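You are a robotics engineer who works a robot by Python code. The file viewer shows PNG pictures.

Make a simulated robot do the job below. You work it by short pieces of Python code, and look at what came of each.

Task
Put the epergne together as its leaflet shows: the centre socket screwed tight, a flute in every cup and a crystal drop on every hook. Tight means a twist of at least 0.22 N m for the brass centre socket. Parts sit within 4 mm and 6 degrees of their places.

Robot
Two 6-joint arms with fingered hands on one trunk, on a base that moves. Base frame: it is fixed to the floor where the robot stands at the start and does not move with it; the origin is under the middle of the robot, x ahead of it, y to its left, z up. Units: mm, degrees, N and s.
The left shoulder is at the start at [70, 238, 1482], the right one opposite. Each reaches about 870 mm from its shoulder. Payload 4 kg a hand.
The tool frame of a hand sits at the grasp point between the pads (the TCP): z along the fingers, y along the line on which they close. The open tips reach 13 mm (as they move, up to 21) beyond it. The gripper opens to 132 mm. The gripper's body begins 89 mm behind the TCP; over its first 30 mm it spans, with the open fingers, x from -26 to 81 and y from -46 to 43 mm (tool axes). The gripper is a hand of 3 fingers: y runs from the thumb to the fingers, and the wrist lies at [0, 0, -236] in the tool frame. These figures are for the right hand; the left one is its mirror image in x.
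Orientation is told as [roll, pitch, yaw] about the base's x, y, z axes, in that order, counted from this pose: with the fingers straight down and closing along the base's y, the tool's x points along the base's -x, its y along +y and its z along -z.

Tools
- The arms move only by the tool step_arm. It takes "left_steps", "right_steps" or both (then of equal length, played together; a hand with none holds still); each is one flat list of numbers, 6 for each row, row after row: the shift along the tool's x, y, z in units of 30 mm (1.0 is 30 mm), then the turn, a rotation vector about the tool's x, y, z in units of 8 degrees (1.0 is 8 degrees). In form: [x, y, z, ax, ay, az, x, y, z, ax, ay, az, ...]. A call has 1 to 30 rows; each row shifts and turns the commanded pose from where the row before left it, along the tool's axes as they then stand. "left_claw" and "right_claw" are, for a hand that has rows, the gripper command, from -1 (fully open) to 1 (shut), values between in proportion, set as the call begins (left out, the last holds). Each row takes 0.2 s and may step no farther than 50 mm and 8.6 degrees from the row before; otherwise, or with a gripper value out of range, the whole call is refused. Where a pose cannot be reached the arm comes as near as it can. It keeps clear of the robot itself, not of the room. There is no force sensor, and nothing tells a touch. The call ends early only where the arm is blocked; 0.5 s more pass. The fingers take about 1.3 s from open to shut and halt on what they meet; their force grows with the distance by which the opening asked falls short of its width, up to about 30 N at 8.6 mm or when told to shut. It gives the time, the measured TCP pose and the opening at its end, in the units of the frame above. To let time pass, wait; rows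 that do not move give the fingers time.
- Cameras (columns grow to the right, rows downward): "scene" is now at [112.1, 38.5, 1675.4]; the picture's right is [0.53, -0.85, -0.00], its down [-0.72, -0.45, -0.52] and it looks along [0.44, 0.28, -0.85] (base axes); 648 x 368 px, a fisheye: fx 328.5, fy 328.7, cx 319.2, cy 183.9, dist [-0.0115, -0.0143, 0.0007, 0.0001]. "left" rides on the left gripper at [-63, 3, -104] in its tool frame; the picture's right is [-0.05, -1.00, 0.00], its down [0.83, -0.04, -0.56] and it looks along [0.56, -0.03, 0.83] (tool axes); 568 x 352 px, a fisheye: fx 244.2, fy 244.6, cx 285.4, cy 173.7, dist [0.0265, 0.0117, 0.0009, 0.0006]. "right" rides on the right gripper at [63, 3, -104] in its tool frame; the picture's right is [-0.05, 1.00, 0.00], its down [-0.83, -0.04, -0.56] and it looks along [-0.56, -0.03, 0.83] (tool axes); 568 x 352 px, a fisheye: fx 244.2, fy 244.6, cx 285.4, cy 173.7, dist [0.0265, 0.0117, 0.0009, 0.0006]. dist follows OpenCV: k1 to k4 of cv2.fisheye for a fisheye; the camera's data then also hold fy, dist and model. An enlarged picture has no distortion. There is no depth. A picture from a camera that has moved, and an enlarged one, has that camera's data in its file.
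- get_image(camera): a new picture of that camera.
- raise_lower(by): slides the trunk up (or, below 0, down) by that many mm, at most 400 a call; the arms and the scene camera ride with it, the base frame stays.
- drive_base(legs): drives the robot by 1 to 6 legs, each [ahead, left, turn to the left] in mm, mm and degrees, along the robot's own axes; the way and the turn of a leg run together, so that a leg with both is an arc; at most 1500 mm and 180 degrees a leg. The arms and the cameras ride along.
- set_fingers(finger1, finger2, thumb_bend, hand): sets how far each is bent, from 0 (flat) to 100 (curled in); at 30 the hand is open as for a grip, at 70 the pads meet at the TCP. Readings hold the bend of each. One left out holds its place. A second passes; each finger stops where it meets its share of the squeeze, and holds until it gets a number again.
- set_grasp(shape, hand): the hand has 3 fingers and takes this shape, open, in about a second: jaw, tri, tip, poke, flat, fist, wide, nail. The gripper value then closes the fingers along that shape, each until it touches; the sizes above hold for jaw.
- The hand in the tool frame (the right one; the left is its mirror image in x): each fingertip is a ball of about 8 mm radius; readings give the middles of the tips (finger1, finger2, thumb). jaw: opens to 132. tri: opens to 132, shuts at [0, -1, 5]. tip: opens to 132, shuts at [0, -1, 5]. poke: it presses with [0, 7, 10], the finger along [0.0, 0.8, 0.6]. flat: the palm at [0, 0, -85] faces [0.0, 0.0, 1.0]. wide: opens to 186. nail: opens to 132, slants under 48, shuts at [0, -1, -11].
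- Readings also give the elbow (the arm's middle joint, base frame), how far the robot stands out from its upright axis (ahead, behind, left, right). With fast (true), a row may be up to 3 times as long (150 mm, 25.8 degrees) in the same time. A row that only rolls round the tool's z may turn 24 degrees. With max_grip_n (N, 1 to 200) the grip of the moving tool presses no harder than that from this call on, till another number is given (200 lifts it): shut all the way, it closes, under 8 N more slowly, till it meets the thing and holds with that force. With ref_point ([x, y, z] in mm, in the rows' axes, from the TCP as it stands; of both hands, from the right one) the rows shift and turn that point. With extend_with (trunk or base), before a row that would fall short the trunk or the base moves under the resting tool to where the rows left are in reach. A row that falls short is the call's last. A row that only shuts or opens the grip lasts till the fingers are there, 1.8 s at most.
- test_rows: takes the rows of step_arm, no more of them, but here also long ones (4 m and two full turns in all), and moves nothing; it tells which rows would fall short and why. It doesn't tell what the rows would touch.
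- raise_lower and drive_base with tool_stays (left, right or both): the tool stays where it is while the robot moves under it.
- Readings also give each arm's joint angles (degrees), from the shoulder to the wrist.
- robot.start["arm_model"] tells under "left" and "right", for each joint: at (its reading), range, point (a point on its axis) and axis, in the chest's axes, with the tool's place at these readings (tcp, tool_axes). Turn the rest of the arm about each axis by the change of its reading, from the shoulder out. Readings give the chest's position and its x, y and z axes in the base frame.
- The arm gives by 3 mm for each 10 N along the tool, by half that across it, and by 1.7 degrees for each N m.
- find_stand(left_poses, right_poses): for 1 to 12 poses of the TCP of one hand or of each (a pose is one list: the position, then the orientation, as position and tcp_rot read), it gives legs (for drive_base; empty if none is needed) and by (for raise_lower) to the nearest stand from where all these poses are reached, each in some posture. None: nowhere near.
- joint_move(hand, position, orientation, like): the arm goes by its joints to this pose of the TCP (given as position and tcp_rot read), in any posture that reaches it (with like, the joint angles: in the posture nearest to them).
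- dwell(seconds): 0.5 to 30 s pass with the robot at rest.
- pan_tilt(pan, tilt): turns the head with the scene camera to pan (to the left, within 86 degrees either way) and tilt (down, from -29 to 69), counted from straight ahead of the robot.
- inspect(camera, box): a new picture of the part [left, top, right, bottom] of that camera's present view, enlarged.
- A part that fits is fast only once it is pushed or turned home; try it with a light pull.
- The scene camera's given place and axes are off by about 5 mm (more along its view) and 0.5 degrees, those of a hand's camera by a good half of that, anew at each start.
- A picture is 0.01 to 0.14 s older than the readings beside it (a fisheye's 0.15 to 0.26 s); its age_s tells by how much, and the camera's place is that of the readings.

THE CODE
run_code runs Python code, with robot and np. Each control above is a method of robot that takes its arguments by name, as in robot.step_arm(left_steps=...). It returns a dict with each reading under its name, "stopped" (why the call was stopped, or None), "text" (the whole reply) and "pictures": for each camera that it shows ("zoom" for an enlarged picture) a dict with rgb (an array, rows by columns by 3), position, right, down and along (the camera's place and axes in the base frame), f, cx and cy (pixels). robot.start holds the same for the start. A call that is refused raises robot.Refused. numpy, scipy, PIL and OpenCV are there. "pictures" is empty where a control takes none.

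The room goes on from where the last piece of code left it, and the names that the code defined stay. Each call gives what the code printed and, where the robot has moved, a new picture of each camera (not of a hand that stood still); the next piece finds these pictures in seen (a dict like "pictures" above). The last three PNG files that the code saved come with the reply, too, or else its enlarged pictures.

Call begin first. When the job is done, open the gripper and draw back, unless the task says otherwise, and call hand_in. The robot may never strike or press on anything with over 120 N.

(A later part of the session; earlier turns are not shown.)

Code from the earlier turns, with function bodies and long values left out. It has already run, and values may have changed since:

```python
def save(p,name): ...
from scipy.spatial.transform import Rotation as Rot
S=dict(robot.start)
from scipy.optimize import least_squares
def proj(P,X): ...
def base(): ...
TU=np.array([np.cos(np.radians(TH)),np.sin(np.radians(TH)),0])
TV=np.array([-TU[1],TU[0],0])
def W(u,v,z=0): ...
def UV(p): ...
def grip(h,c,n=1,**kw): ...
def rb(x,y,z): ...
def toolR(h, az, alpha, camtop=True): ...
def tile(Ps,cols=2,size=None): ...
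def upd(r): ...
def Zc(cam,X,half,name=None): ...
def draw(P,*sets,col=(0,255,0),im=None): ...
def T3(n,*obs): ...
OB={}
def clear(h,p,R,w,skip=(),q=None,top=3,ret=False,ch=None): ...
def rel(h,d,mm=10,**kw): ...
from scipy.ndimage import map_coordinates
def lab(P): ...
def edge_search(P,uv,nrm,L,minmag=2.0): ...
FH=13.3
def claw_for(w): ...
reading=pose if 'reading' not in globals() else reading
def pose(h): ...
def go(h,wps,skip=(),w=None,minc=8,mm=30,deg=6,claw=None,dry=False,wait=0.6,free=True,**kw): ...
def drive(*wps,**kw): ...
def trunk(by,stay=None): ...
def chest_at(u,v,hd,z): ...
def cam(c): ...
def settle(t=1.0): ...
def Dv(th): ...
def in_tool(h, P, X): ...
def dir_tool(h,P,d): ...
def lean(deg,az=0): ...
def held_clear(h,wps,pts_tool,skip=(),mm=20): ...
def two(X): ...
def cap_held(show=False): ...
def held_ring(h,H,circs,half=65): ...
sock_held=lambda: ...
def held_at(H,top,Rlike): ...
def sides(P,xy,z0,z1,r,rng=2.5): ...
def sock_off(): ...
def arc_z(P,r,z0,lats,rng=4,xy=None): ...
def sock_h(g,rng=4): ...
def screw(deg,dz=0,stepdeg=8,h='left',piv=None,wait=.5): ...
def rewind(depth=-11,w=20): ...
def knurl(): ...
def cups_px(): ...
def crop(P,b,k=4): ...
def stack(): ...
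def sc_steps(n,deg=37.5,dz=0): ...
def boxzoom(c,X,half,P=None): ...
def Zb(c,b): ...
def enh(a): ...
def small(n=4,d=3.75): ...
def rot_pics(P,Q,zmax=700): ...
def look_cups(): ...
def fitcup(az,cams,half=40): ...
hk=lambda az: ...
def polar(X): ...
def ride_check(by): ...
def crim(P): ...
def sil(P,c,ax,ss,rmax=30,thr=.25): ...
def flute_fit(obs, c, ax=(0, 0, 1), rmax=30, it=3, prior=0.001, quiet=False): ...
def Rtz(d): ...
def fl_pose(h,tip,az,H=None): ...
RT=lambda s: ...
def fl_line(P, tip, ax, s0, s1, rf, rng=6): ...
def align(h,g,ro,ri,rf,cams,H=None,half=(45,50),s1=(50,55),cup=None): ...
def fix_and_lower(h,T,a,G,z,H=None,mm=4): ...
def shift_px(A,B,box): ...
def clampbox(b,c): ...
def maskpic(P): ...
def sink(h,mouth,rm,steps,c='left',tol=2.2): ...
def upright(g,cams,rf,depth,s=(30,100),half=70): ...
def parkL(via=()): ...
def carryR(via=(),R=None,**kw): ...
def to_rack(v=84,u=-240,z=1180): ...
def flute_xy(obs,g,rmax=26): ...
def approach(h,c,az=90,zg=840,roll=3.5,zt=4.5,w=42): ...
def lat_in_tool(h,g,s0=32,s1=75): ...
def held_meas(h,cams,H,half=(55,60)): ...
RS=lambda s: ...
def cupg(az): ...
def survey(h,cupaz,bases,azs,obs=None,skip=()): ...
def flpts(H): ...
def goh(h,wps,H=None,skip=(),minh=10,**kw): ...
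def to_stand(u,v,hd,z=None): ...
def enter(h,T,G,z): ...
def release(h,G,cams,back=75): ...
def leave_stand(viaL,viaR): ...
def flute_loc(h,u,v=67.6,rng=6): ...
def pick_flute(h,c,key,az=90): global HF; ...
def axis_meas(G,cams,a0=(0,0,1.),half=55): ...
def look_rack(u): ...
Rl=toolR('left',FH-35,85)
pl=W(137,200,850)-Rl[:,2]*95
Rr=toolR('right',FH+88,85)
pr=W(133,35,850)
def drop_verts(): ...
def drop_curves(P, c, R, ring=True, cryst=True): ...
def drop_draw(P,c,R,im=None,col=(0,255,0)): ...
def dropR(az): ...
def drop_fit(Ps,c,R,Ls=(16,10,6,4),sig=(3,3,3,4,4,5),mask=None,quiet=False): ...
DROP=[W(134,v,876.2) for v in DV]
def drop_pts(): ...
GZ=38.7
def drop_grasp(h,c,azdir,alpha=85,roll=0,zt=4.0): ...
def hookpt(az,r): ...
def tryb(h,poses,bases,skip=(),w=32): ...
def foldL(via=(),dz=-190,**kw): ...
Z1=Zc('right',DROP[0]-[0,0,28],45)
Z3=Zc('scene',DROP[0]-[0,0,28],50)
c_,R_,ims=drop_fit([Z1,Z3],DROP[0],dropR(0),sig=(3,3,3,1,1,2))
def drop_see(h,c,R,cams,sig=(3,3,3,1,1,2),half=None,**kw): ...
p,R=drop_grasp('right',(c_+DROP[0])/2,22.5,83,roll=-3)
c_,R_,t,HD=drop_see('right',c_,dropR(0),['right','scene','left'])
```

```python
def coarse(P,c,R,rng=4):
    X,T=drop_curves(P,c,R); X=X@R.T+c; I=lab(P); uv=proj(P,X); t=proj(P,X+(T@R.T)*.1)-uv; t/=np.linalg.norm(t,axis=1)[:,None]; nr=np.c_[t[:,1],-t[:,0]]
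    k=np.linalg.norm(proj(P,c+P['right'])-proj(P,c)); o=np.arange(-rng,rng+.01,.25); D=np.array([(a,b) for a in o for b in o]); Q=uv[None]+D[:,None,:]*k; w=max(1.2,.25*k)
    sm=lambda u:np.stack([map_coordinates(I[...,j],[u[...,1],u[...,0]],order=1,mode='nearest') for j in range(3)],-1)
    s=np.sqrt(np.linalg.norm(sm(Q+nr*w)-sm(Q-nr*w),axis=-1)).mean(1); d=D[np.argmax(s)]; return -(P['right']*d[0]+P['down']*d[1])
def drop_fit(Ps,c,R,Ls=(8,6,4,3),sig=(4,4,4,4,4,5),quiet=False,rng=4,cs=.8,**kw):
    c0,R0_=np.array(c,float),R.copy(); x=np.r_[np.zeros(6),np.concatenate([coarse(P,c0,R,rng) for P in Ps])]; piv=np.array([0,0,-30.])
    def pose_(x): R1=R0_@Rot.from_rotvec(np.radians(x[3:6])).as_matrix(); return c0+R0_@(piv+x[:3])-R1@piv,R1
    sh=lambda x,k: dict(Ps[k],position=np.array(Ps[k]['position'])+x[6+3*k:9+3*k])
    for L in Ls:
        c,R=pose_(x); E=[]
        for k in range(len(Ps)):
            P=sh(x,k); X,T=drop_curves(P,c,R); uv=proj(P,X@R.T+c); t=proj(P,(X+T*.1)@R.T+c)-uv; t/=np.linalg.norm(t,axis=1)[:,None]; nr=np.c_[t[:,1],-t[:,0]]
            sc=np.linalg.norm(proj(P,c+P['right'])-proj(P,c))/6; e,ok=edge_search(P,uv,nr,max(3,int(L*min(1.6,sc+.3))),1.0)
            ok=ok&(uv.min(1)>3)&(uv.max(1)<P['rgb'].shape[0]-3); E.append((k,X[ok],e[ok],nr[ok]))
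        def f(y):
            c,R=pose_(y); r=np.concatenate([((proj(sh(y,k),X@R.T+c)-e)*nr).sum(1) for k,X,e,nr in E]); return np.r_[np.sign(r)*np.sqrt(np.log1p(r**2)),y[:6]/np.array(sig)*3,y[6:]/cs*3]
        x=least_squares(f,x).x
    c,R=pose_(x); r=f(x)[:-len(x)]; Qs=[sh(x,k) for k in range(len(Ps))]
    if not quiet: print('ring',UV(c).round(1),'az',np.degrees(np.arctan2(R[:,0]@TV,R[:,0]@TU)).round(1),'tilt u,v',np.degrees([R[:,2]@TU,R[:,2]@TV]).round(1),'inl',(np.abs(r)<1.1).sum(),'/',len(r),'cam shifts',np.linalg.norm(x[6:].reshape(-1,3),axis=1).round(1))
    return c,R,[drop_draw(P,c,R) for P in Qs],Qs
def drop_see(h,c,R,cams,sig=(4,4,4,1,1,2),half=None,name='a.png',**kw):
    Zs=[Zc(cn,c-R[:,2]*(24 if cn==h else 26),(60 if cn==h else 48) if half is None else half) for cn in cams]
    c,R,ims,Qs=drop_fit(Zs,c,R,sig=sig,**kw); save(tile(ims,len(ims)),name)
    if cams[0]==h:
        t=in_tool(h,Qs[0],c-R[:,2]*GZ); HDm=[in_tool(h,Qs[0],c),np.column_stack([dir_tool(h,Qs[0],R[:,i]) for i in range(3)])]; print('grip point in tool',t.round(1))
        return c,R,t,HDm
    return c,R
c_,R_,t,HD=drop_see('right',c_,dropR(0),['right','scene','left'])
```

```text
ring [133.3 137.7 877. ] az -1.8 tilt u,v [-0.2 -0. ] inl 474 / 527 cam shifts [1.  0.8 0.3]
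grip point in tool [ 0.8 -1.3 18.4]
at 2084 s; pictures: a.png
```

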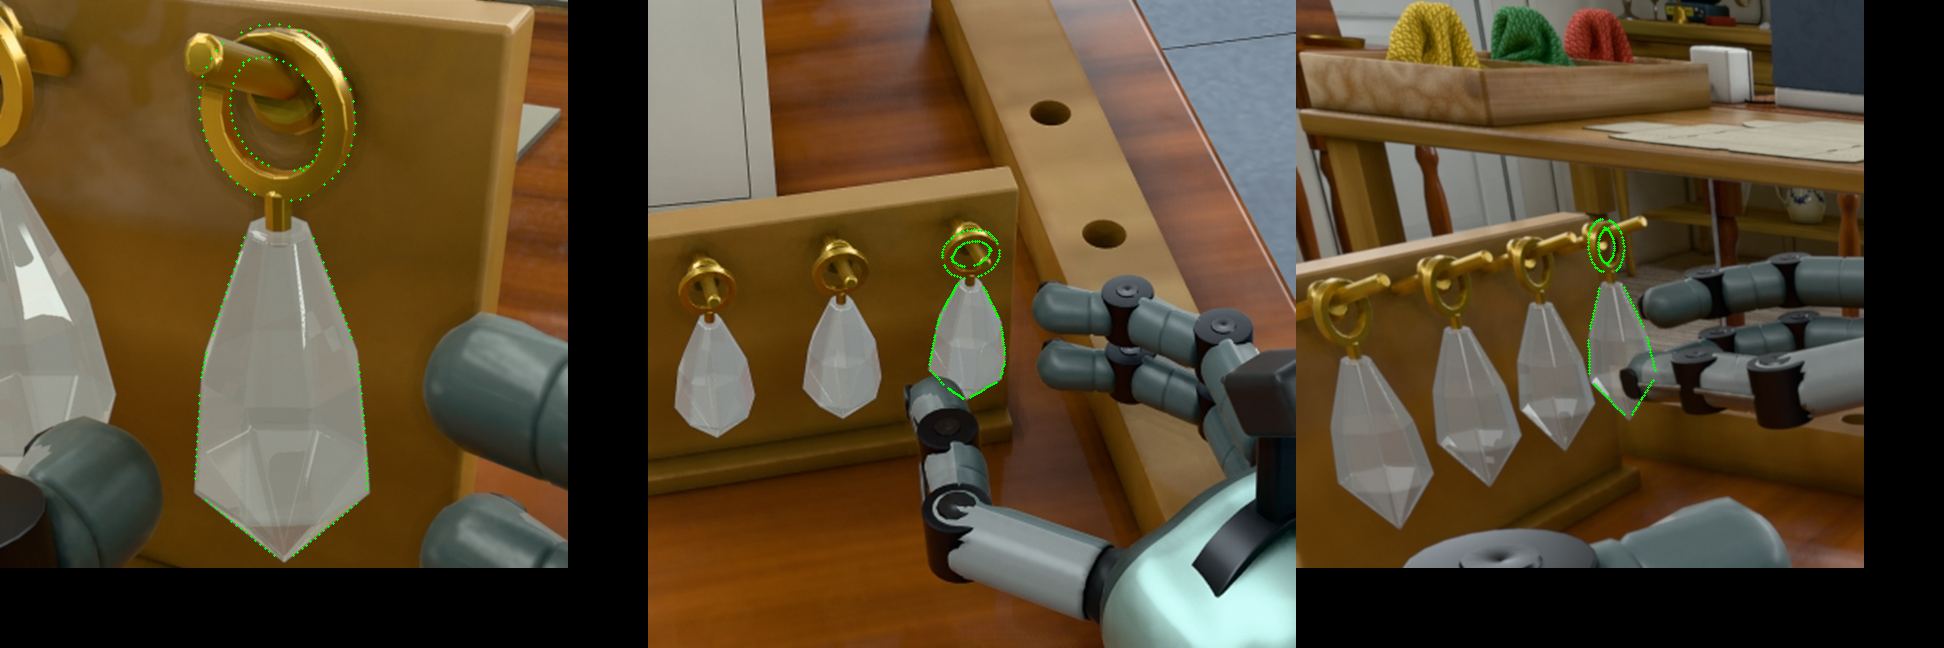

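```python
def tomove(h,t,tgt=(0,-.5,4.2),mm=4):
    R=pose(h)[1]; rel(h,R@(np.array(t)-tgt),mm=mm); settle(.6)
tomove('right',t+[0,0,.5],(.3,-.5,4.2))
c_,R_,t,HD=drop_see('right',c_,dropR(0),['right','scene','left'])
```

```text
ring [133.4 137.9 877.4] az -1.8 tilt u,v [-0.3 -0. ] inl 465 / 517 cam shifts [0.4 0.3 0.3]
grip point in tool [ 0.5 -1.3  5.3]
at 2086 s; pictures: scene, right, a.png
```

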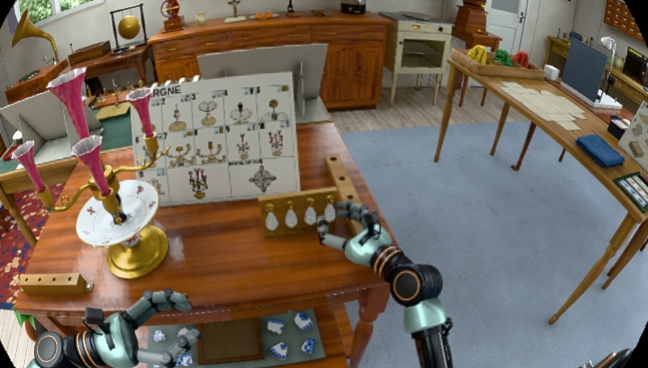

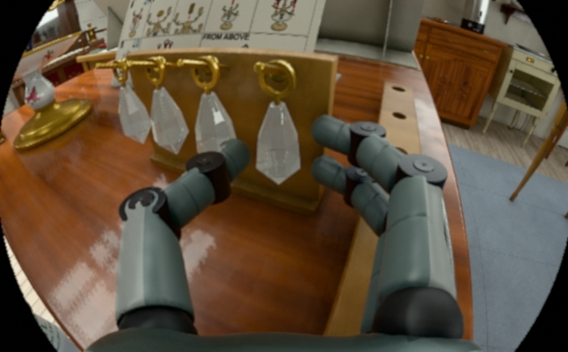

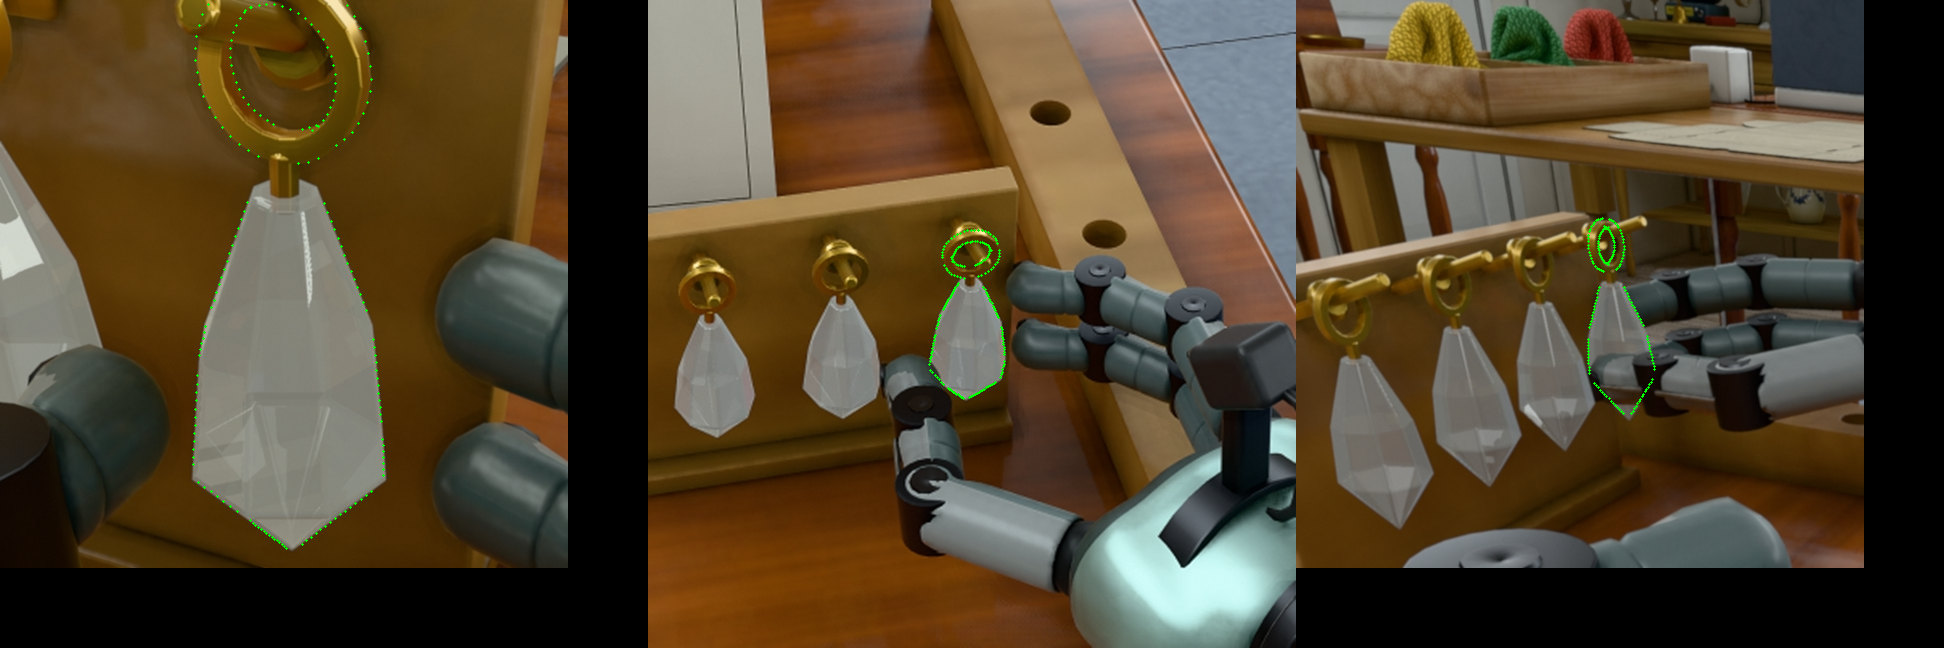

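```python
tomove('right',t,(.3,-.4,4.6))
grip('right',claw_for(12),n=8,max_grip_n=6); settle(.5)
rel('right',[0,0,3.5],mm=1.5); settle(.5); print(S['right_width'],S['right_fingertips'])
c_,R_,t,HD=drop_see('right',c_+[0,0,3.5],dropR(0),['right','scene','left'],sig=(4,4,4,5,5,5))
A1=Zb('right',[205,45,355,195]); settle(10); A2=Zb('right',[205,45,355,195]); print(S['right_width']); save(tile([A1,A2],2),'b.png')
c_,R_,t,HD=drop_see('right',c_,R_,['right','scene','left'],sig=(4,4,4,5,5,5))
```

```text
right width 17.1 bend [65.0, 64.0, 66.0] tips [[11.5, 17.2, 5.2], [-12.3, 18.4, 4.4], [-0.6, -17.1, 4.2]]
17.1 [[11.5, 17.2, 5.2], [-12.3, 18.4, 4.4], [-0.6, -17.1, 4.2]]
ring [134.7 136.4 881.4] az -0.1 tilt u,v [2.  2.5] inl 327 / 444 cam shifts [0.7 0.6 0.5]
grip point in tool [1.6 2.1 1.3]
16.7
ring [135.2 137.6 880.1] az -0.8 tilt u,v [1.  4.1] inl 428 / 515 cam shifts [0.7 0.3 0.6]
grip point in tool [-0.2  1.9  3.5]
at 2102 s; pictures: scene, right, b.png, a.png
```

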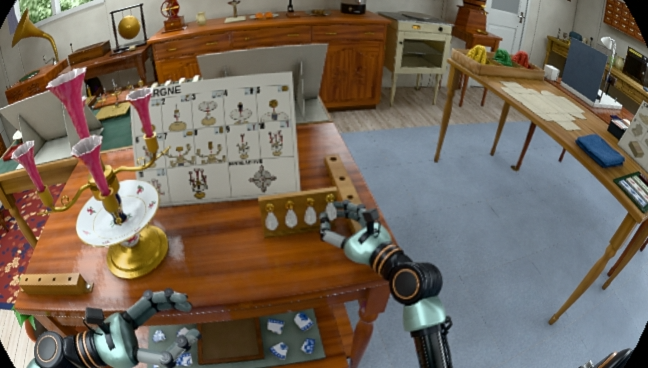

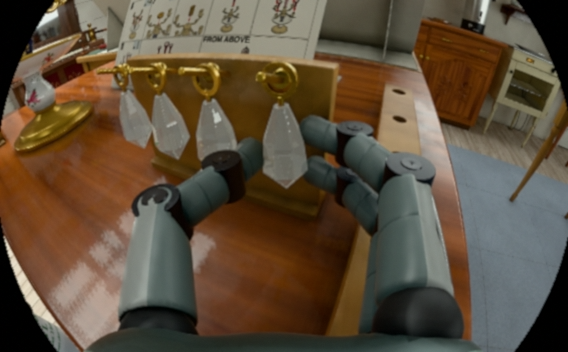

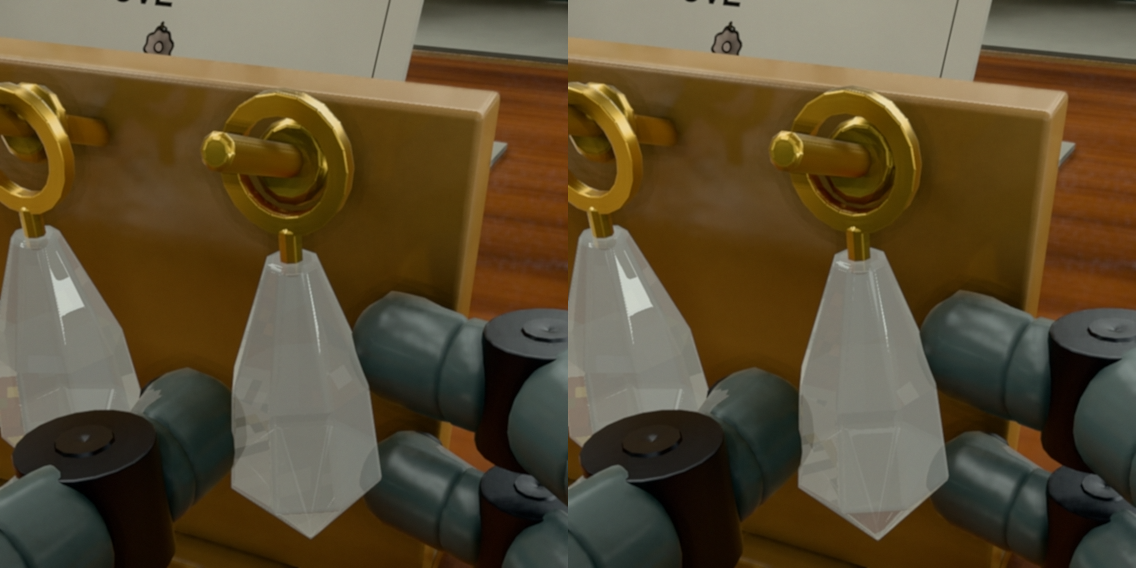

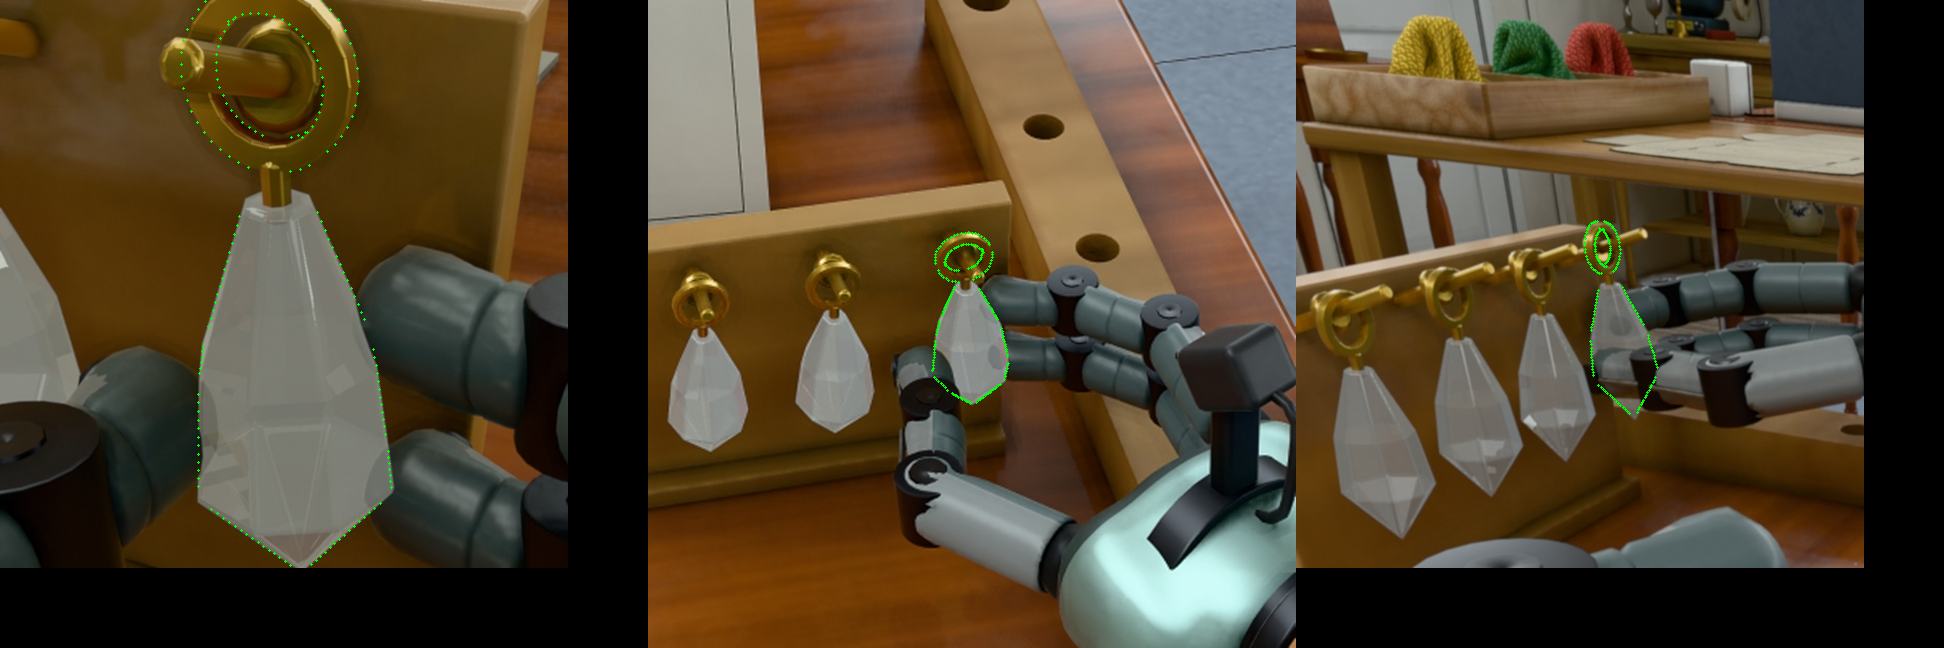

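```python
PIN=-TU*np.cos(np.radians(19))+np.array([0,0,np.sin(np.radians(19))])
rel('right',PIN*32,mm=3); settle(.5); del OB['drop0']
def base_check(path,dz=0,skip=()):
    b=base(); u0,v0=UV([*b[:2],0])[:2]; z=S['chest position'][2]; B=[(u0,v0,b[2]-13.3)]+list(path); c0,R0c=chest_at(*B[0],z); out={}
    for h in ('left','right'):
        q=np.array(S[h+'_joint angles'],float); p,R=pose(h); worst=(1e9,)
        for a,b_ in zip(B[:-1],B[1:]):
            for s in np.linspace(0,1,8):
                x=np.array(a)+(np.array(b_)-a)*s; ch=chest_at(*x,z+dz); M=ch[1]@R0c.T
                worst=min(worst,clear(h,ch[0]+M@(p-c0),M@R,S[h+'_width'],skip,q,ch=ch,ret=True)[0])
        out[h]=worst
    print(out); return min(v[0] for v in out.values())
def drive_uv(*path,minc=30,**kw):
    assert base_check(path)>minc; drive(*[[*W(u,v)[:2],13.3+hd] for u,v,hd in path],**kw)
go('right',[(rb(520,-160,915),None)],w=18,mm=20)
print(S['right_joint angles']); base_check([(-550,370,0),(-550,370,25)])
p,R=reading('right'); c_,R_,t,HD=drop_see('right',p+R@HD[0],R@HD[1],['right','left'],sig=(4,4,4,5,5,5))
```

```text
sim right: n=5 ikerr 0.0 dq 5 qend [-10.   7. 140.  30. -49.  71.] j1min -3.0 [(17.5, 'droprack', 'ftip'), (40.8, 'drop1', 'ttip'), (41.2, 'fluterack', 'fmid')]
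right at [ 41.29 111.18 915.7 ] err [ 3.  -1.8  0.7] 0.2 w 16.7
[-10.3, 9.1, 0.0, 140.3, 29.9, -47.6, 73.0]
{'left': (100.8, 'table', 'fbase'), 'right': (71.9, 'droprack', 'ftip')}
ring [ 45.6 113.  952.8] az -0.2 tilt u,v [0.9 3.9] inl 283 / 344 cam shifts [0.4 0.4]
grip point in tool [-0.2  1.9  3.4]
at 2107 s; pictures: scene, right, a.png
```

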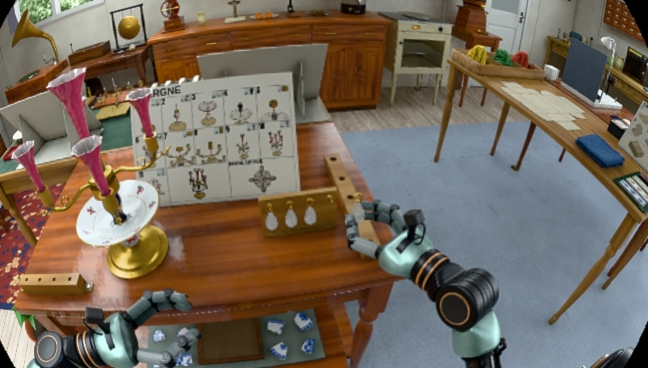

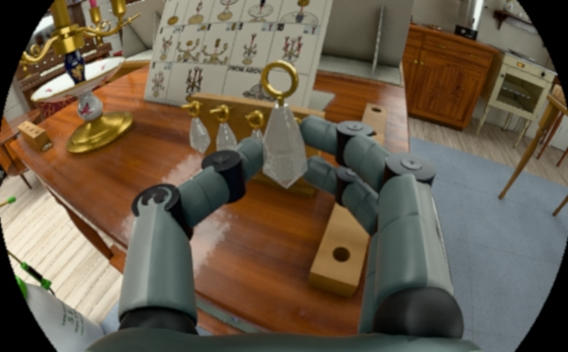

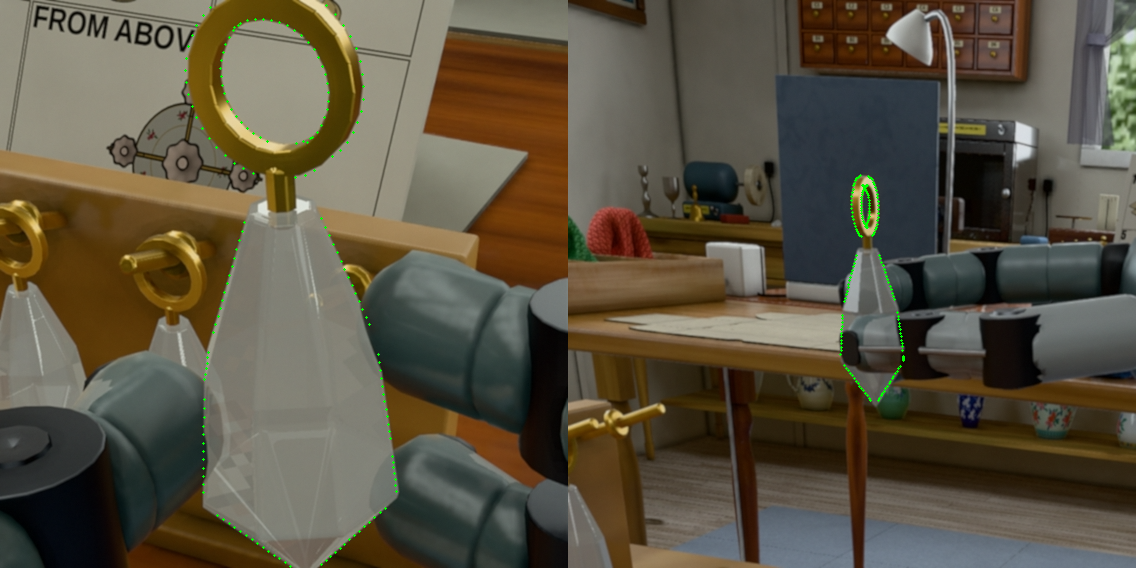

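```python
drive_uv((-550,370,0),(-550,370,25)); upd(robot.pan_tilt(pan=-12,tilt=35)); assert ride_check(68)>25; trunk(68)
def ring_pose(c,azin,H=None,tilt=0):
    H=HD if H is None else H; R=lean(-tilt,azin)@dropR(azin)@H[1].T if tilt else dropR(azin)@H[1].T; return np.array(c)-R@H[0],R
def god(h,wps,skip=(),minh=6,H=None,**kw):
    H=HD if H is None else H
    if held_clear(h,wps,drop_pts()@H[1].T+H[0],skip,mm=8)<minh: raise RuntimeError('held part too near')
    return go(h,wps,w=18,deg=4,mm=kw.pop('mm',20),**kw)
p,R=ring_pose(hookpt(210.2,172),30.2)
god('right',[(p-Dv(30)*30,R),(p,R)])
go('left',[(W(-130,680,1000),toolR('left',FH-55,90)),(hookpt(210,145)-Dv(-60)*165-[0,0,25],toolR('left',FH-60,95))],w=42)
hk=hookpt(210.2,152); ZR=Zc('right',hk,40); ZL=Zc('left',hk-[0,0,12],42); ZS=Zc('scene',hk,42)
def hook_pts(az,d=0): return np.vstack([hookpt(az,155),hookpt(az,134.5)])+d
p,R=reading('right'); save(tile([drop_draw(Z,p+R@HD[0],R@HD[1],im=draw(Z,hook_pts(210.2),col=(255,0,0))) for Z in (ZR,ZL,ZS)],3),'a.png')
```

```text
{'left': (100.8, 'table', 'fbase'), 'right': (71.9, 'droprack', 'ftip')}
base [-547.18  365.99] 25.4 t 2110.1
left (218.3, 'sprayer', 'fbase')
right (40.9, 'mnt2', 'ttip')
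chest z 1150.1 L [-260.32  652.28  960.2 ] R [ -9.9  443.68 983.  ]
held clearance [(11.8, 'mnt2'), (47.1, 'fl210'), (72.1, 'dish')]
sim right: n=5 ikerr 0.0 dq 6 qend [ -8.  -1. 131.  40. -46.  57.] j1min -1.0 [(18.1, 'mnt2', 'ftip'), (45.4, 'fl210', 'ftip'), (66.7, 'dish', 'ftip')]
right at [ -2.84 489.17 956.6 ] err [-1.4  1.5 -0. ] 0.3 w 17.2
sim left: n=8 ikerr 0.0 dq 15 qend [ 25.   6.  82.  99. -85.  17.] j1min 6.0 [(88.4, 'mnt1', 'fbase'), (96.8, 'dish', 'ftip'), (109.5, 'fl120', 'fbase')]
left at [-57.93 646.05 960.  ] err [-0.3  0.1 -1. ] 0.3 w 41.6
at 2118 s; pictures: scene, right, left, a.png
```

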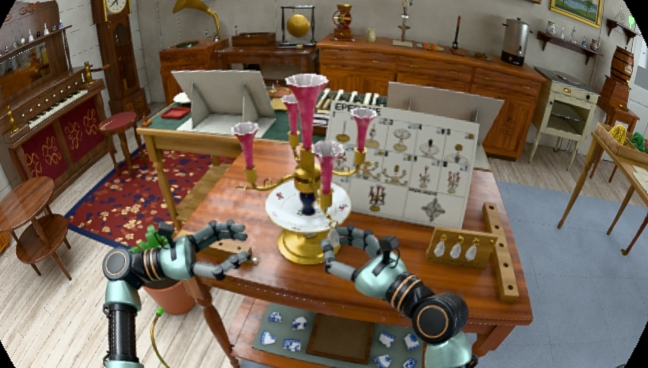

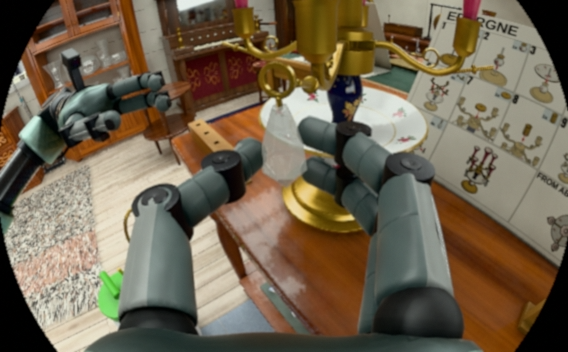

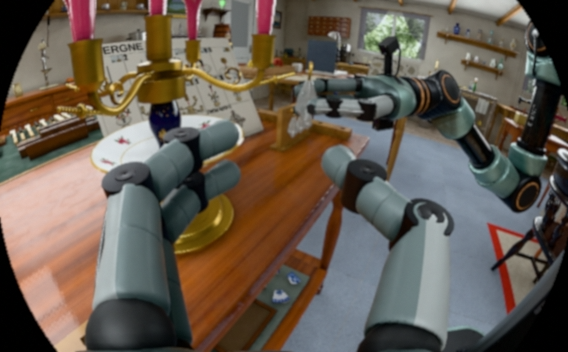

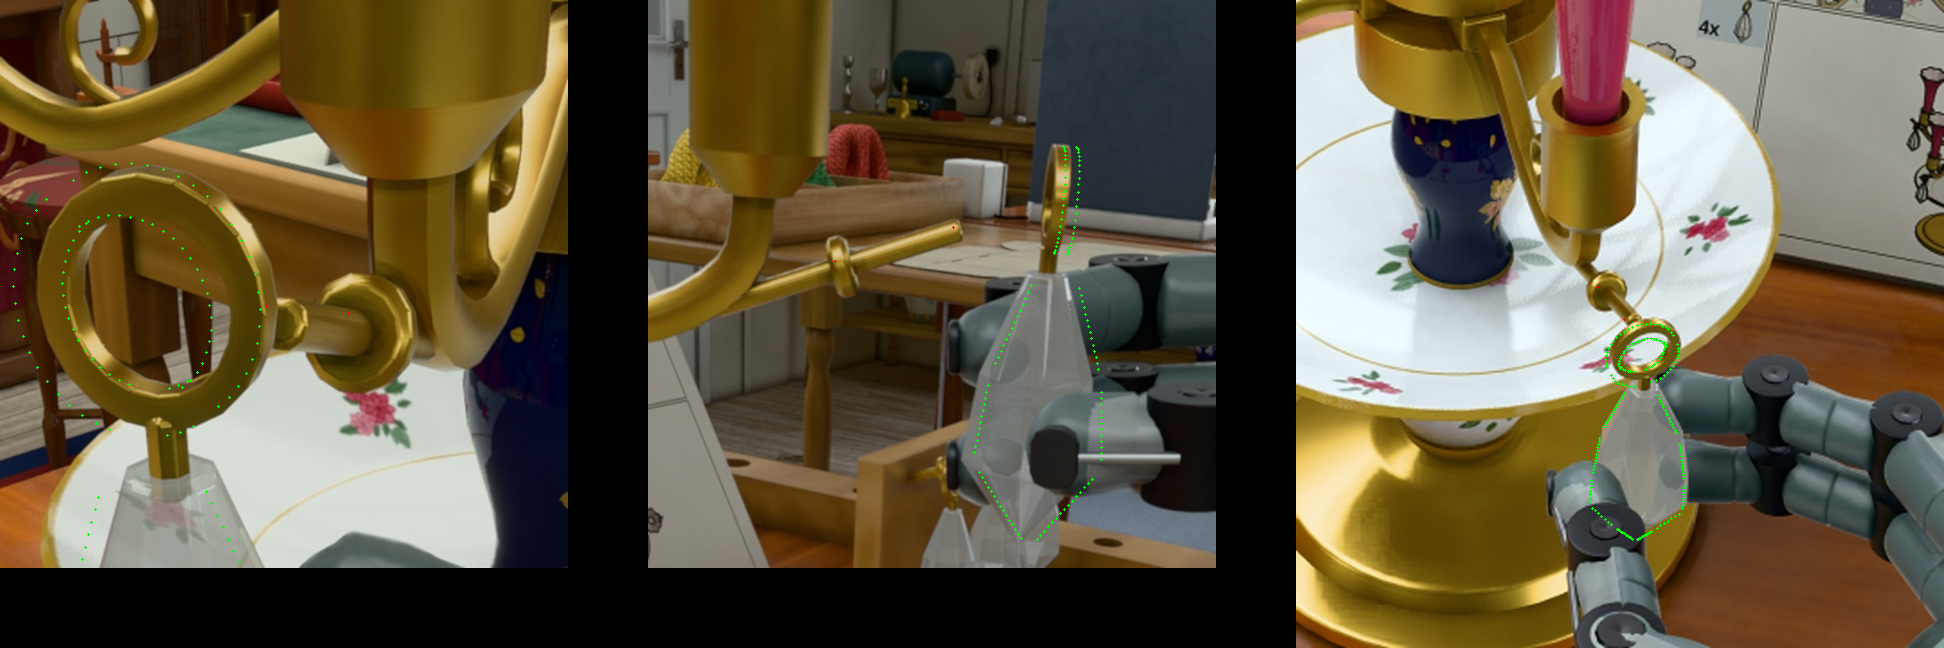

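```python
def hookrel(az,tip,bead,ring):
    er,et=Dv(az),Dv(az+90); a=(tip-bead)/np.linalg.norm(tip-bead); print('hook slope',np.degrees(np.arcsin(a[2])).round(1),'az',(np.degrees(np.arctan2(a@TV,a@TU))%360).round(1),'len',np.linalg.norm(tip-bead).round(1))
    d=ring-tip; print('ring-tip: radial',round(d@er,1),'tangential',round(d@et,1),'above the axis',round(d[2]-.33*(d@er),1),'| ring-bead radial',round((ring-bead)@er,1)); return d@er,d@et,d[2]-.33*(d@er)
tp=T3('tip',(ZR,285,325),(ZL,312,229)); bd=T3('bead',(ZR,358,333),(ZL,195,266)); rg=T3('ring',(ZR,156,301),(ZL,408,200))
dr,dt,dz=hookrel(210.2,tp,bd,rg)
def along(h,az,dr,dt=0,dz=0,mm=2.5):
    rel(h,Dv(az)*dr+Dv(az+90)*dt+[0,0,dz+.33*dr],mm=mm); settle(.6)
along('right',210.2,-(dr-4),-dt,-dz)
def hook_views(h,o,az,r=147,name='a.png',cams=None):
    hk=hookpt(az,r); Zs=[Zc(h,hk,40),Zc(o,hk-[0,0,8],36),Zc('scene',hk,36)]; save(tile(Zs,3),name); return Zs
ZR,ZL,ZS=hook_views('right','left',210.2)
```

```text
tip [ 16.26 494.93 988.64] [0.2, 0.2]
bead [ 33.61 505.89 981.47] [0.2, 0.2]
ring [  0.73 489.63 994.74] [0.0, 0.0]
hook slope 19.3 az 212.3 len 21.7
ring-tip: radial 16.1 tangential -3.2 above the axis 0.8 | ring-bead radial 36.6
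at 2121 s; pictures: scene, right, a.png
```

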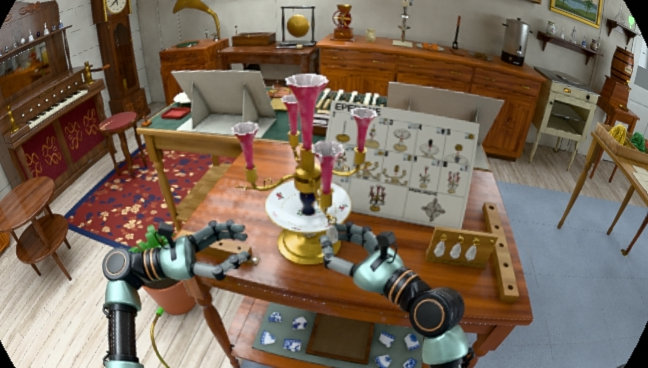

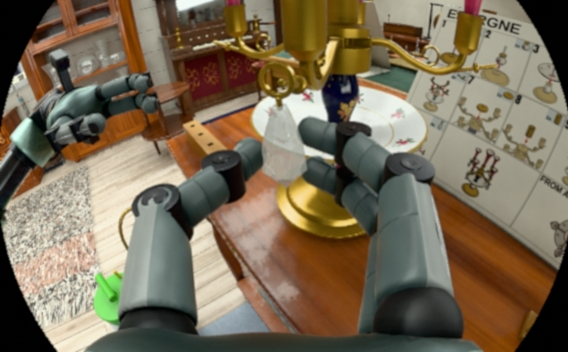

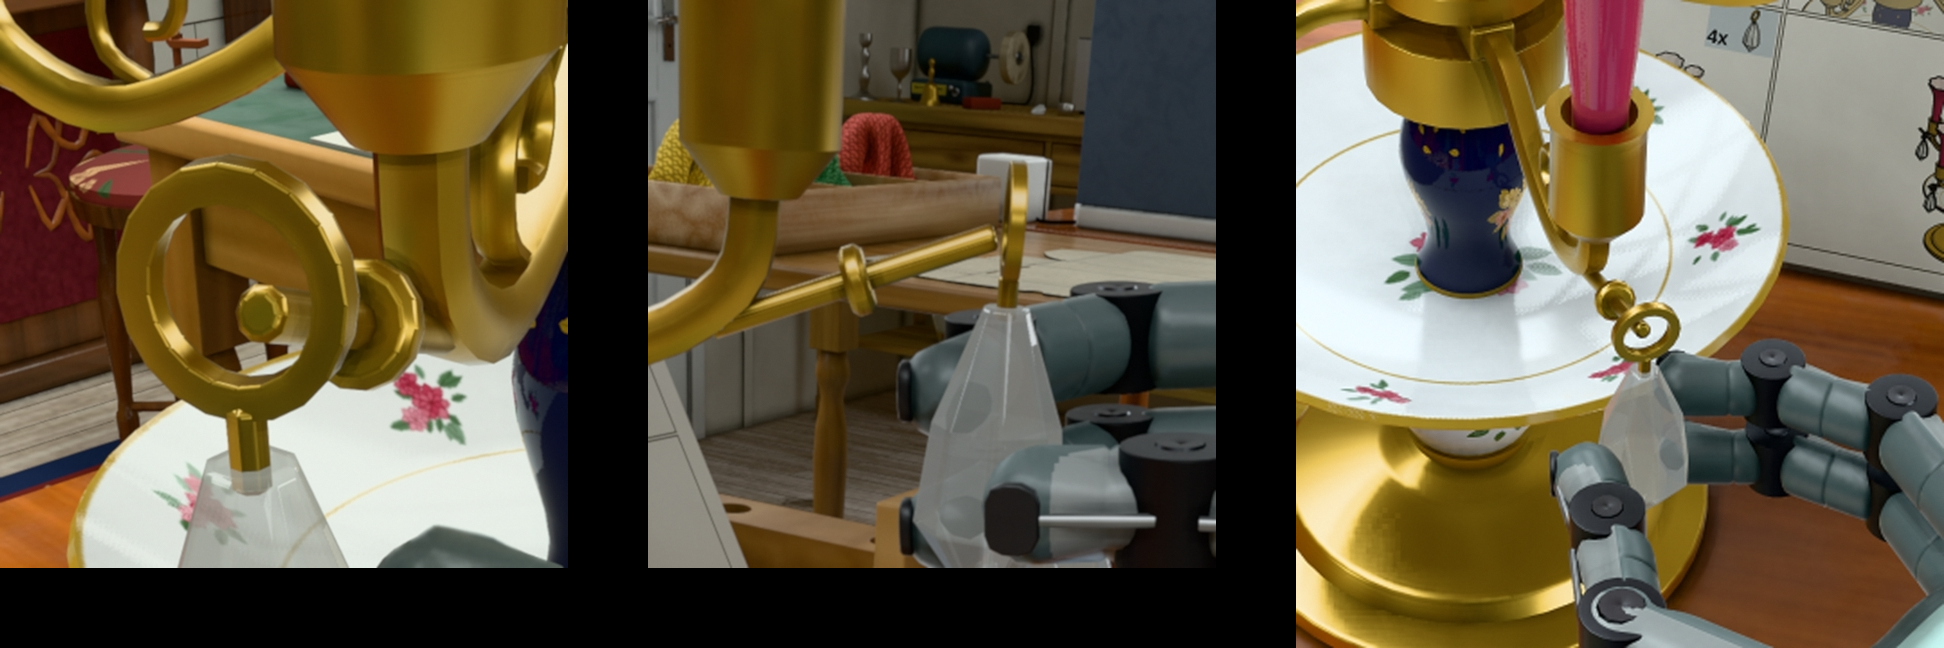

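```python
along('right',210.2,-15,.4,-1.8)
ZR,ZL,ZS=hook_views('right','left',210.2,140)
```

```text
at 2123 s; pictures: scene, right, a.png
```

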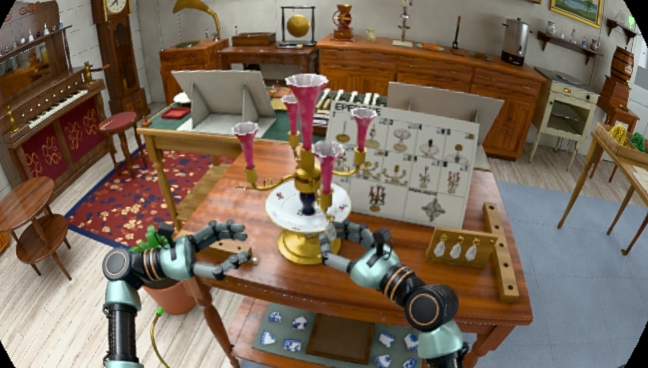

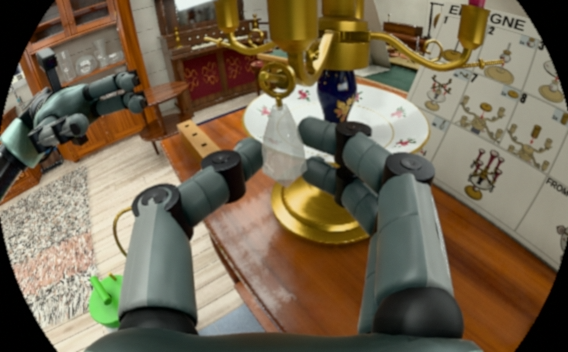

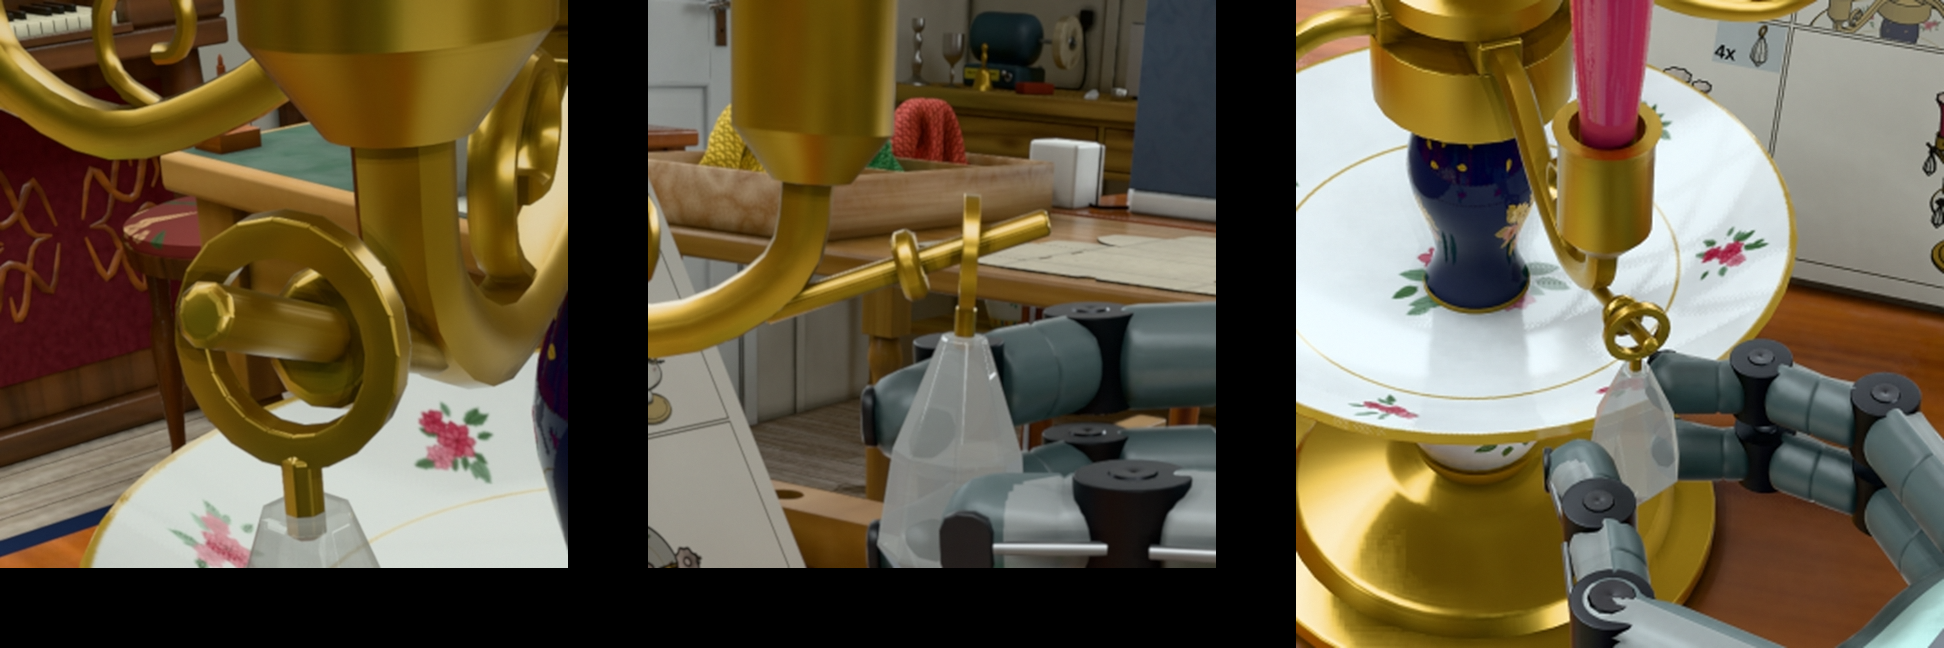

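```python
along('right',210.2,-3,0,-2.2); Z0=hook_views('right','left',210.2,140,name='b.png')
grip('right',claw_for(34),n=5); settle(1.5)
p,R=pose('right'); go('right',[(p-R[:,2]*30,None)],w=34,mm=6,minc=3)
ZR,ZL,ZS=hook_views('right','left',210.2,140)
```

```text
right width 34.2 bend [60.0, 60.0, 59.0] tips [[12.3, 25.5, 5.8], [-11.4, 26.0, 5.0], [0.6, -26.0, 4.6]]
sim right: n=5 ikerr 0.0 dq 1 qend [ -9.   5. 129.  43. -42.  58.] j1min -1.0 [(30.0, 'mnt2', 'ftip'), (37.2, 'dish', 'ftip'), (46.8, 'fl210', 'ftip')]
right at [  8.57 477.02 943.7 ] err [ 1.   0.8 -0.6] 0.2 w 34.2
at 2130 s; pictures: scene, right, b.png, a.png
```

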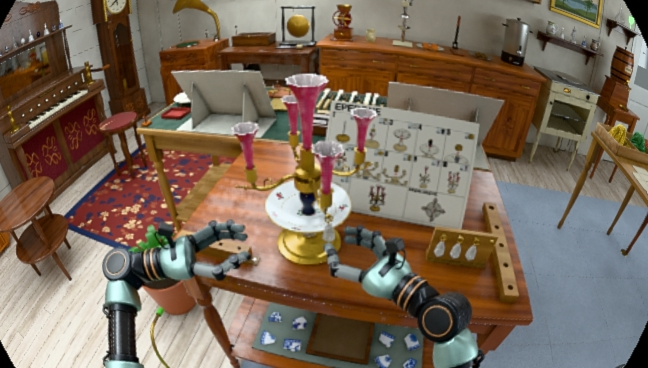

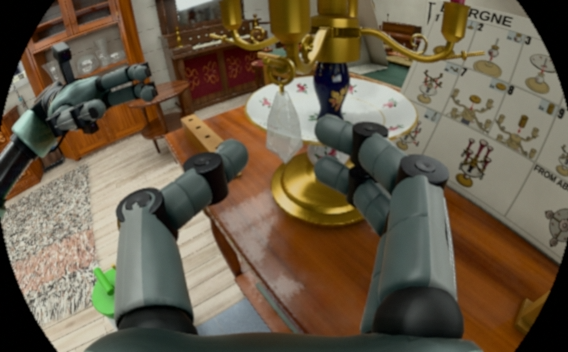

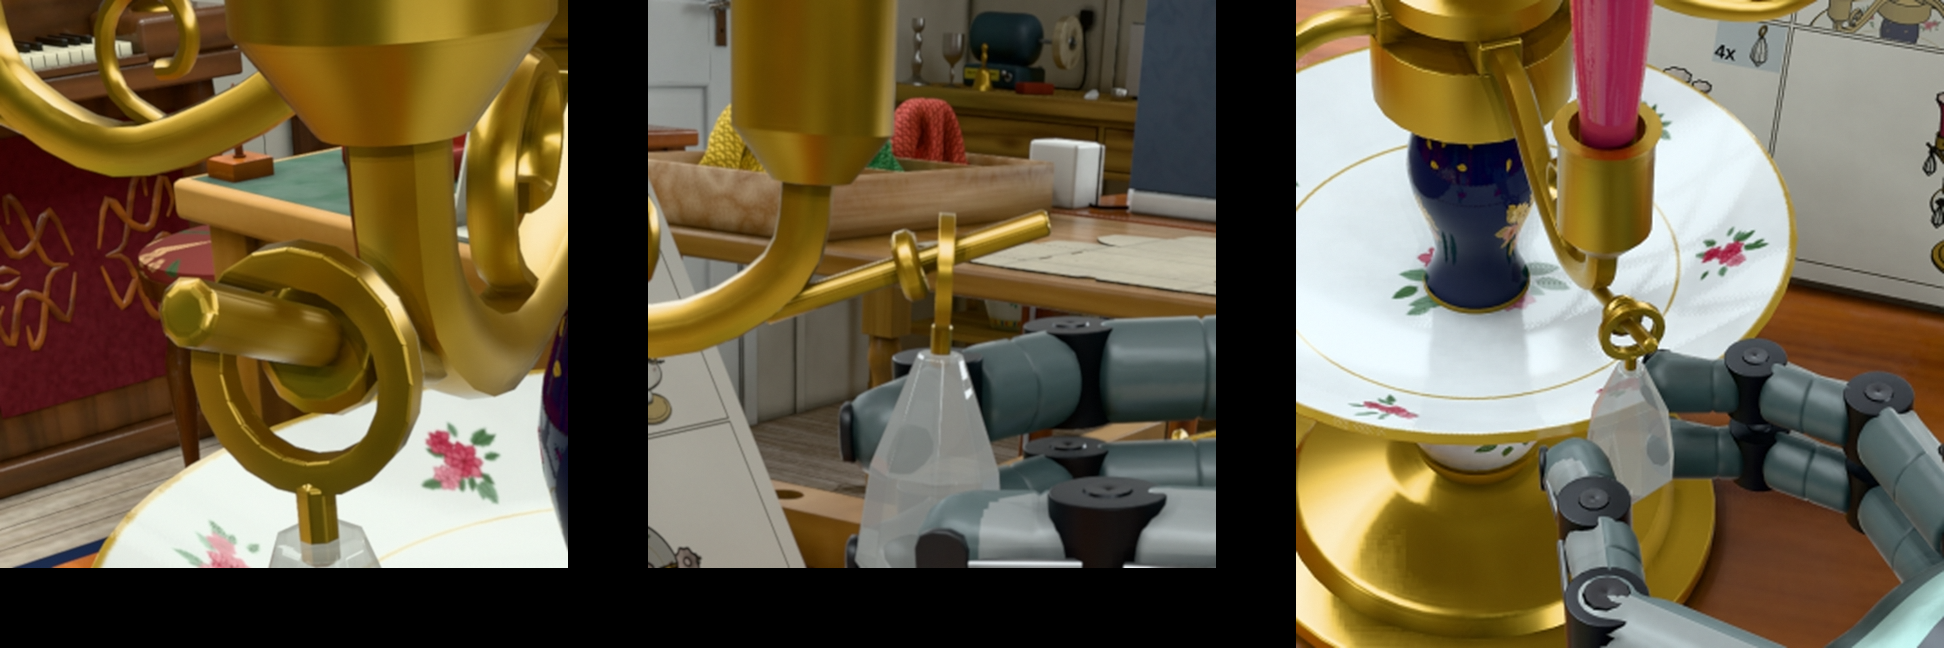

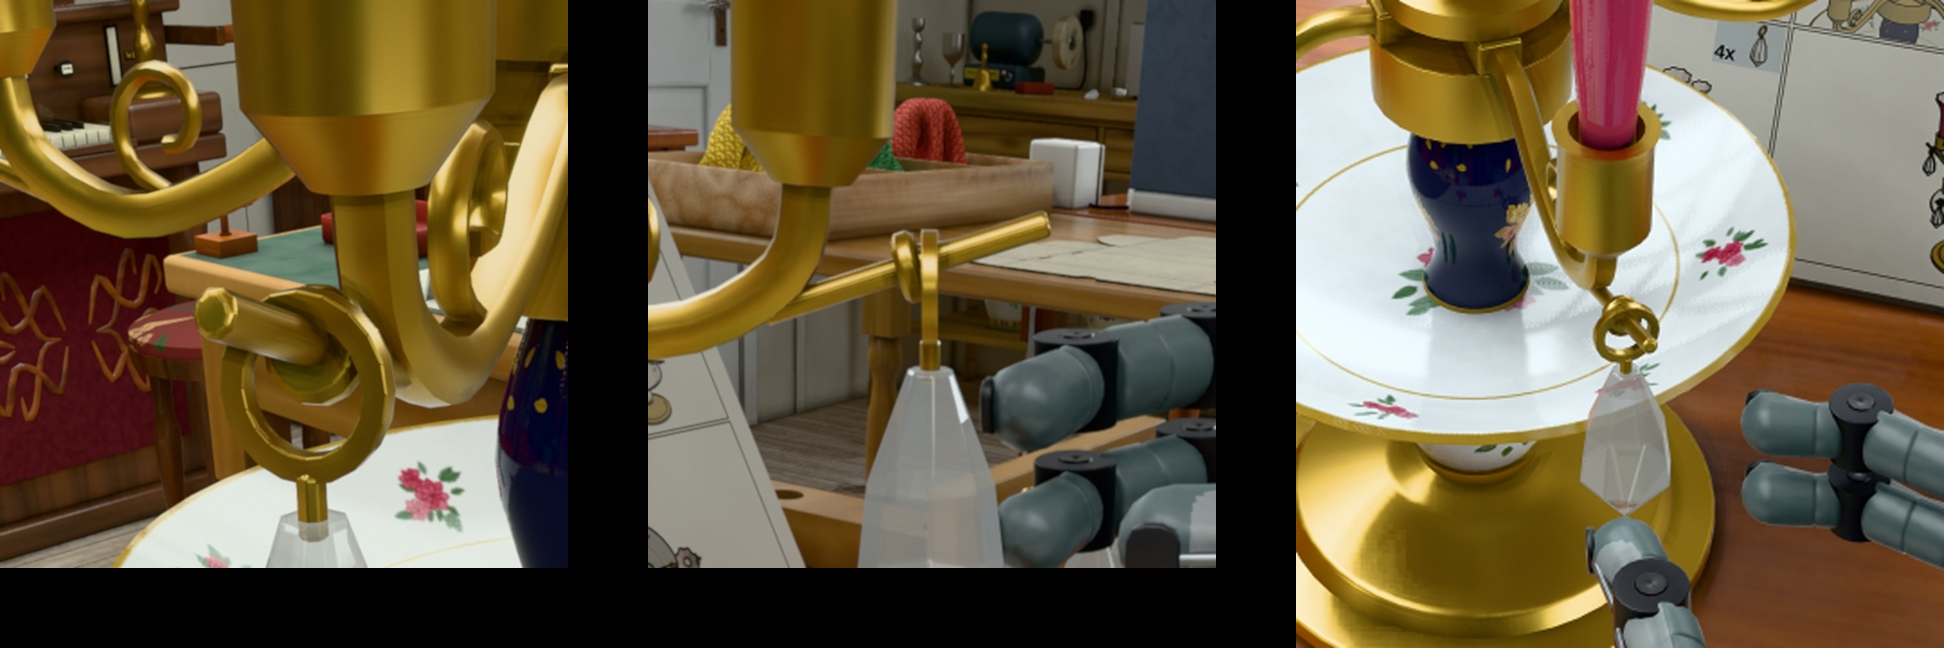

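```python
import inspect
P=cam('scene'); Pr=cam('right'); Pl=cam('left')
save(P,'s.png'); save(tile([Pr,Pl],2),'h.png')
Zs=hook_views('right','left',210.2,140)
print(UV(pose('right')[0]),UV(pose('left')[0]),S['right_joint angles'],S['left_joint angles'])
```

```text
[  7.82 476.63 944.08] [-57.81 645.98 960.48] [-8.5, 4.6, 0.0, 129.0, 43.4, -41.9, 58.1] [24.9, 5.7, 0.0, 83.1, 98.7, -84.6, 17.6]
at 2130 s; pictures: s.png, h.png, a.png
```

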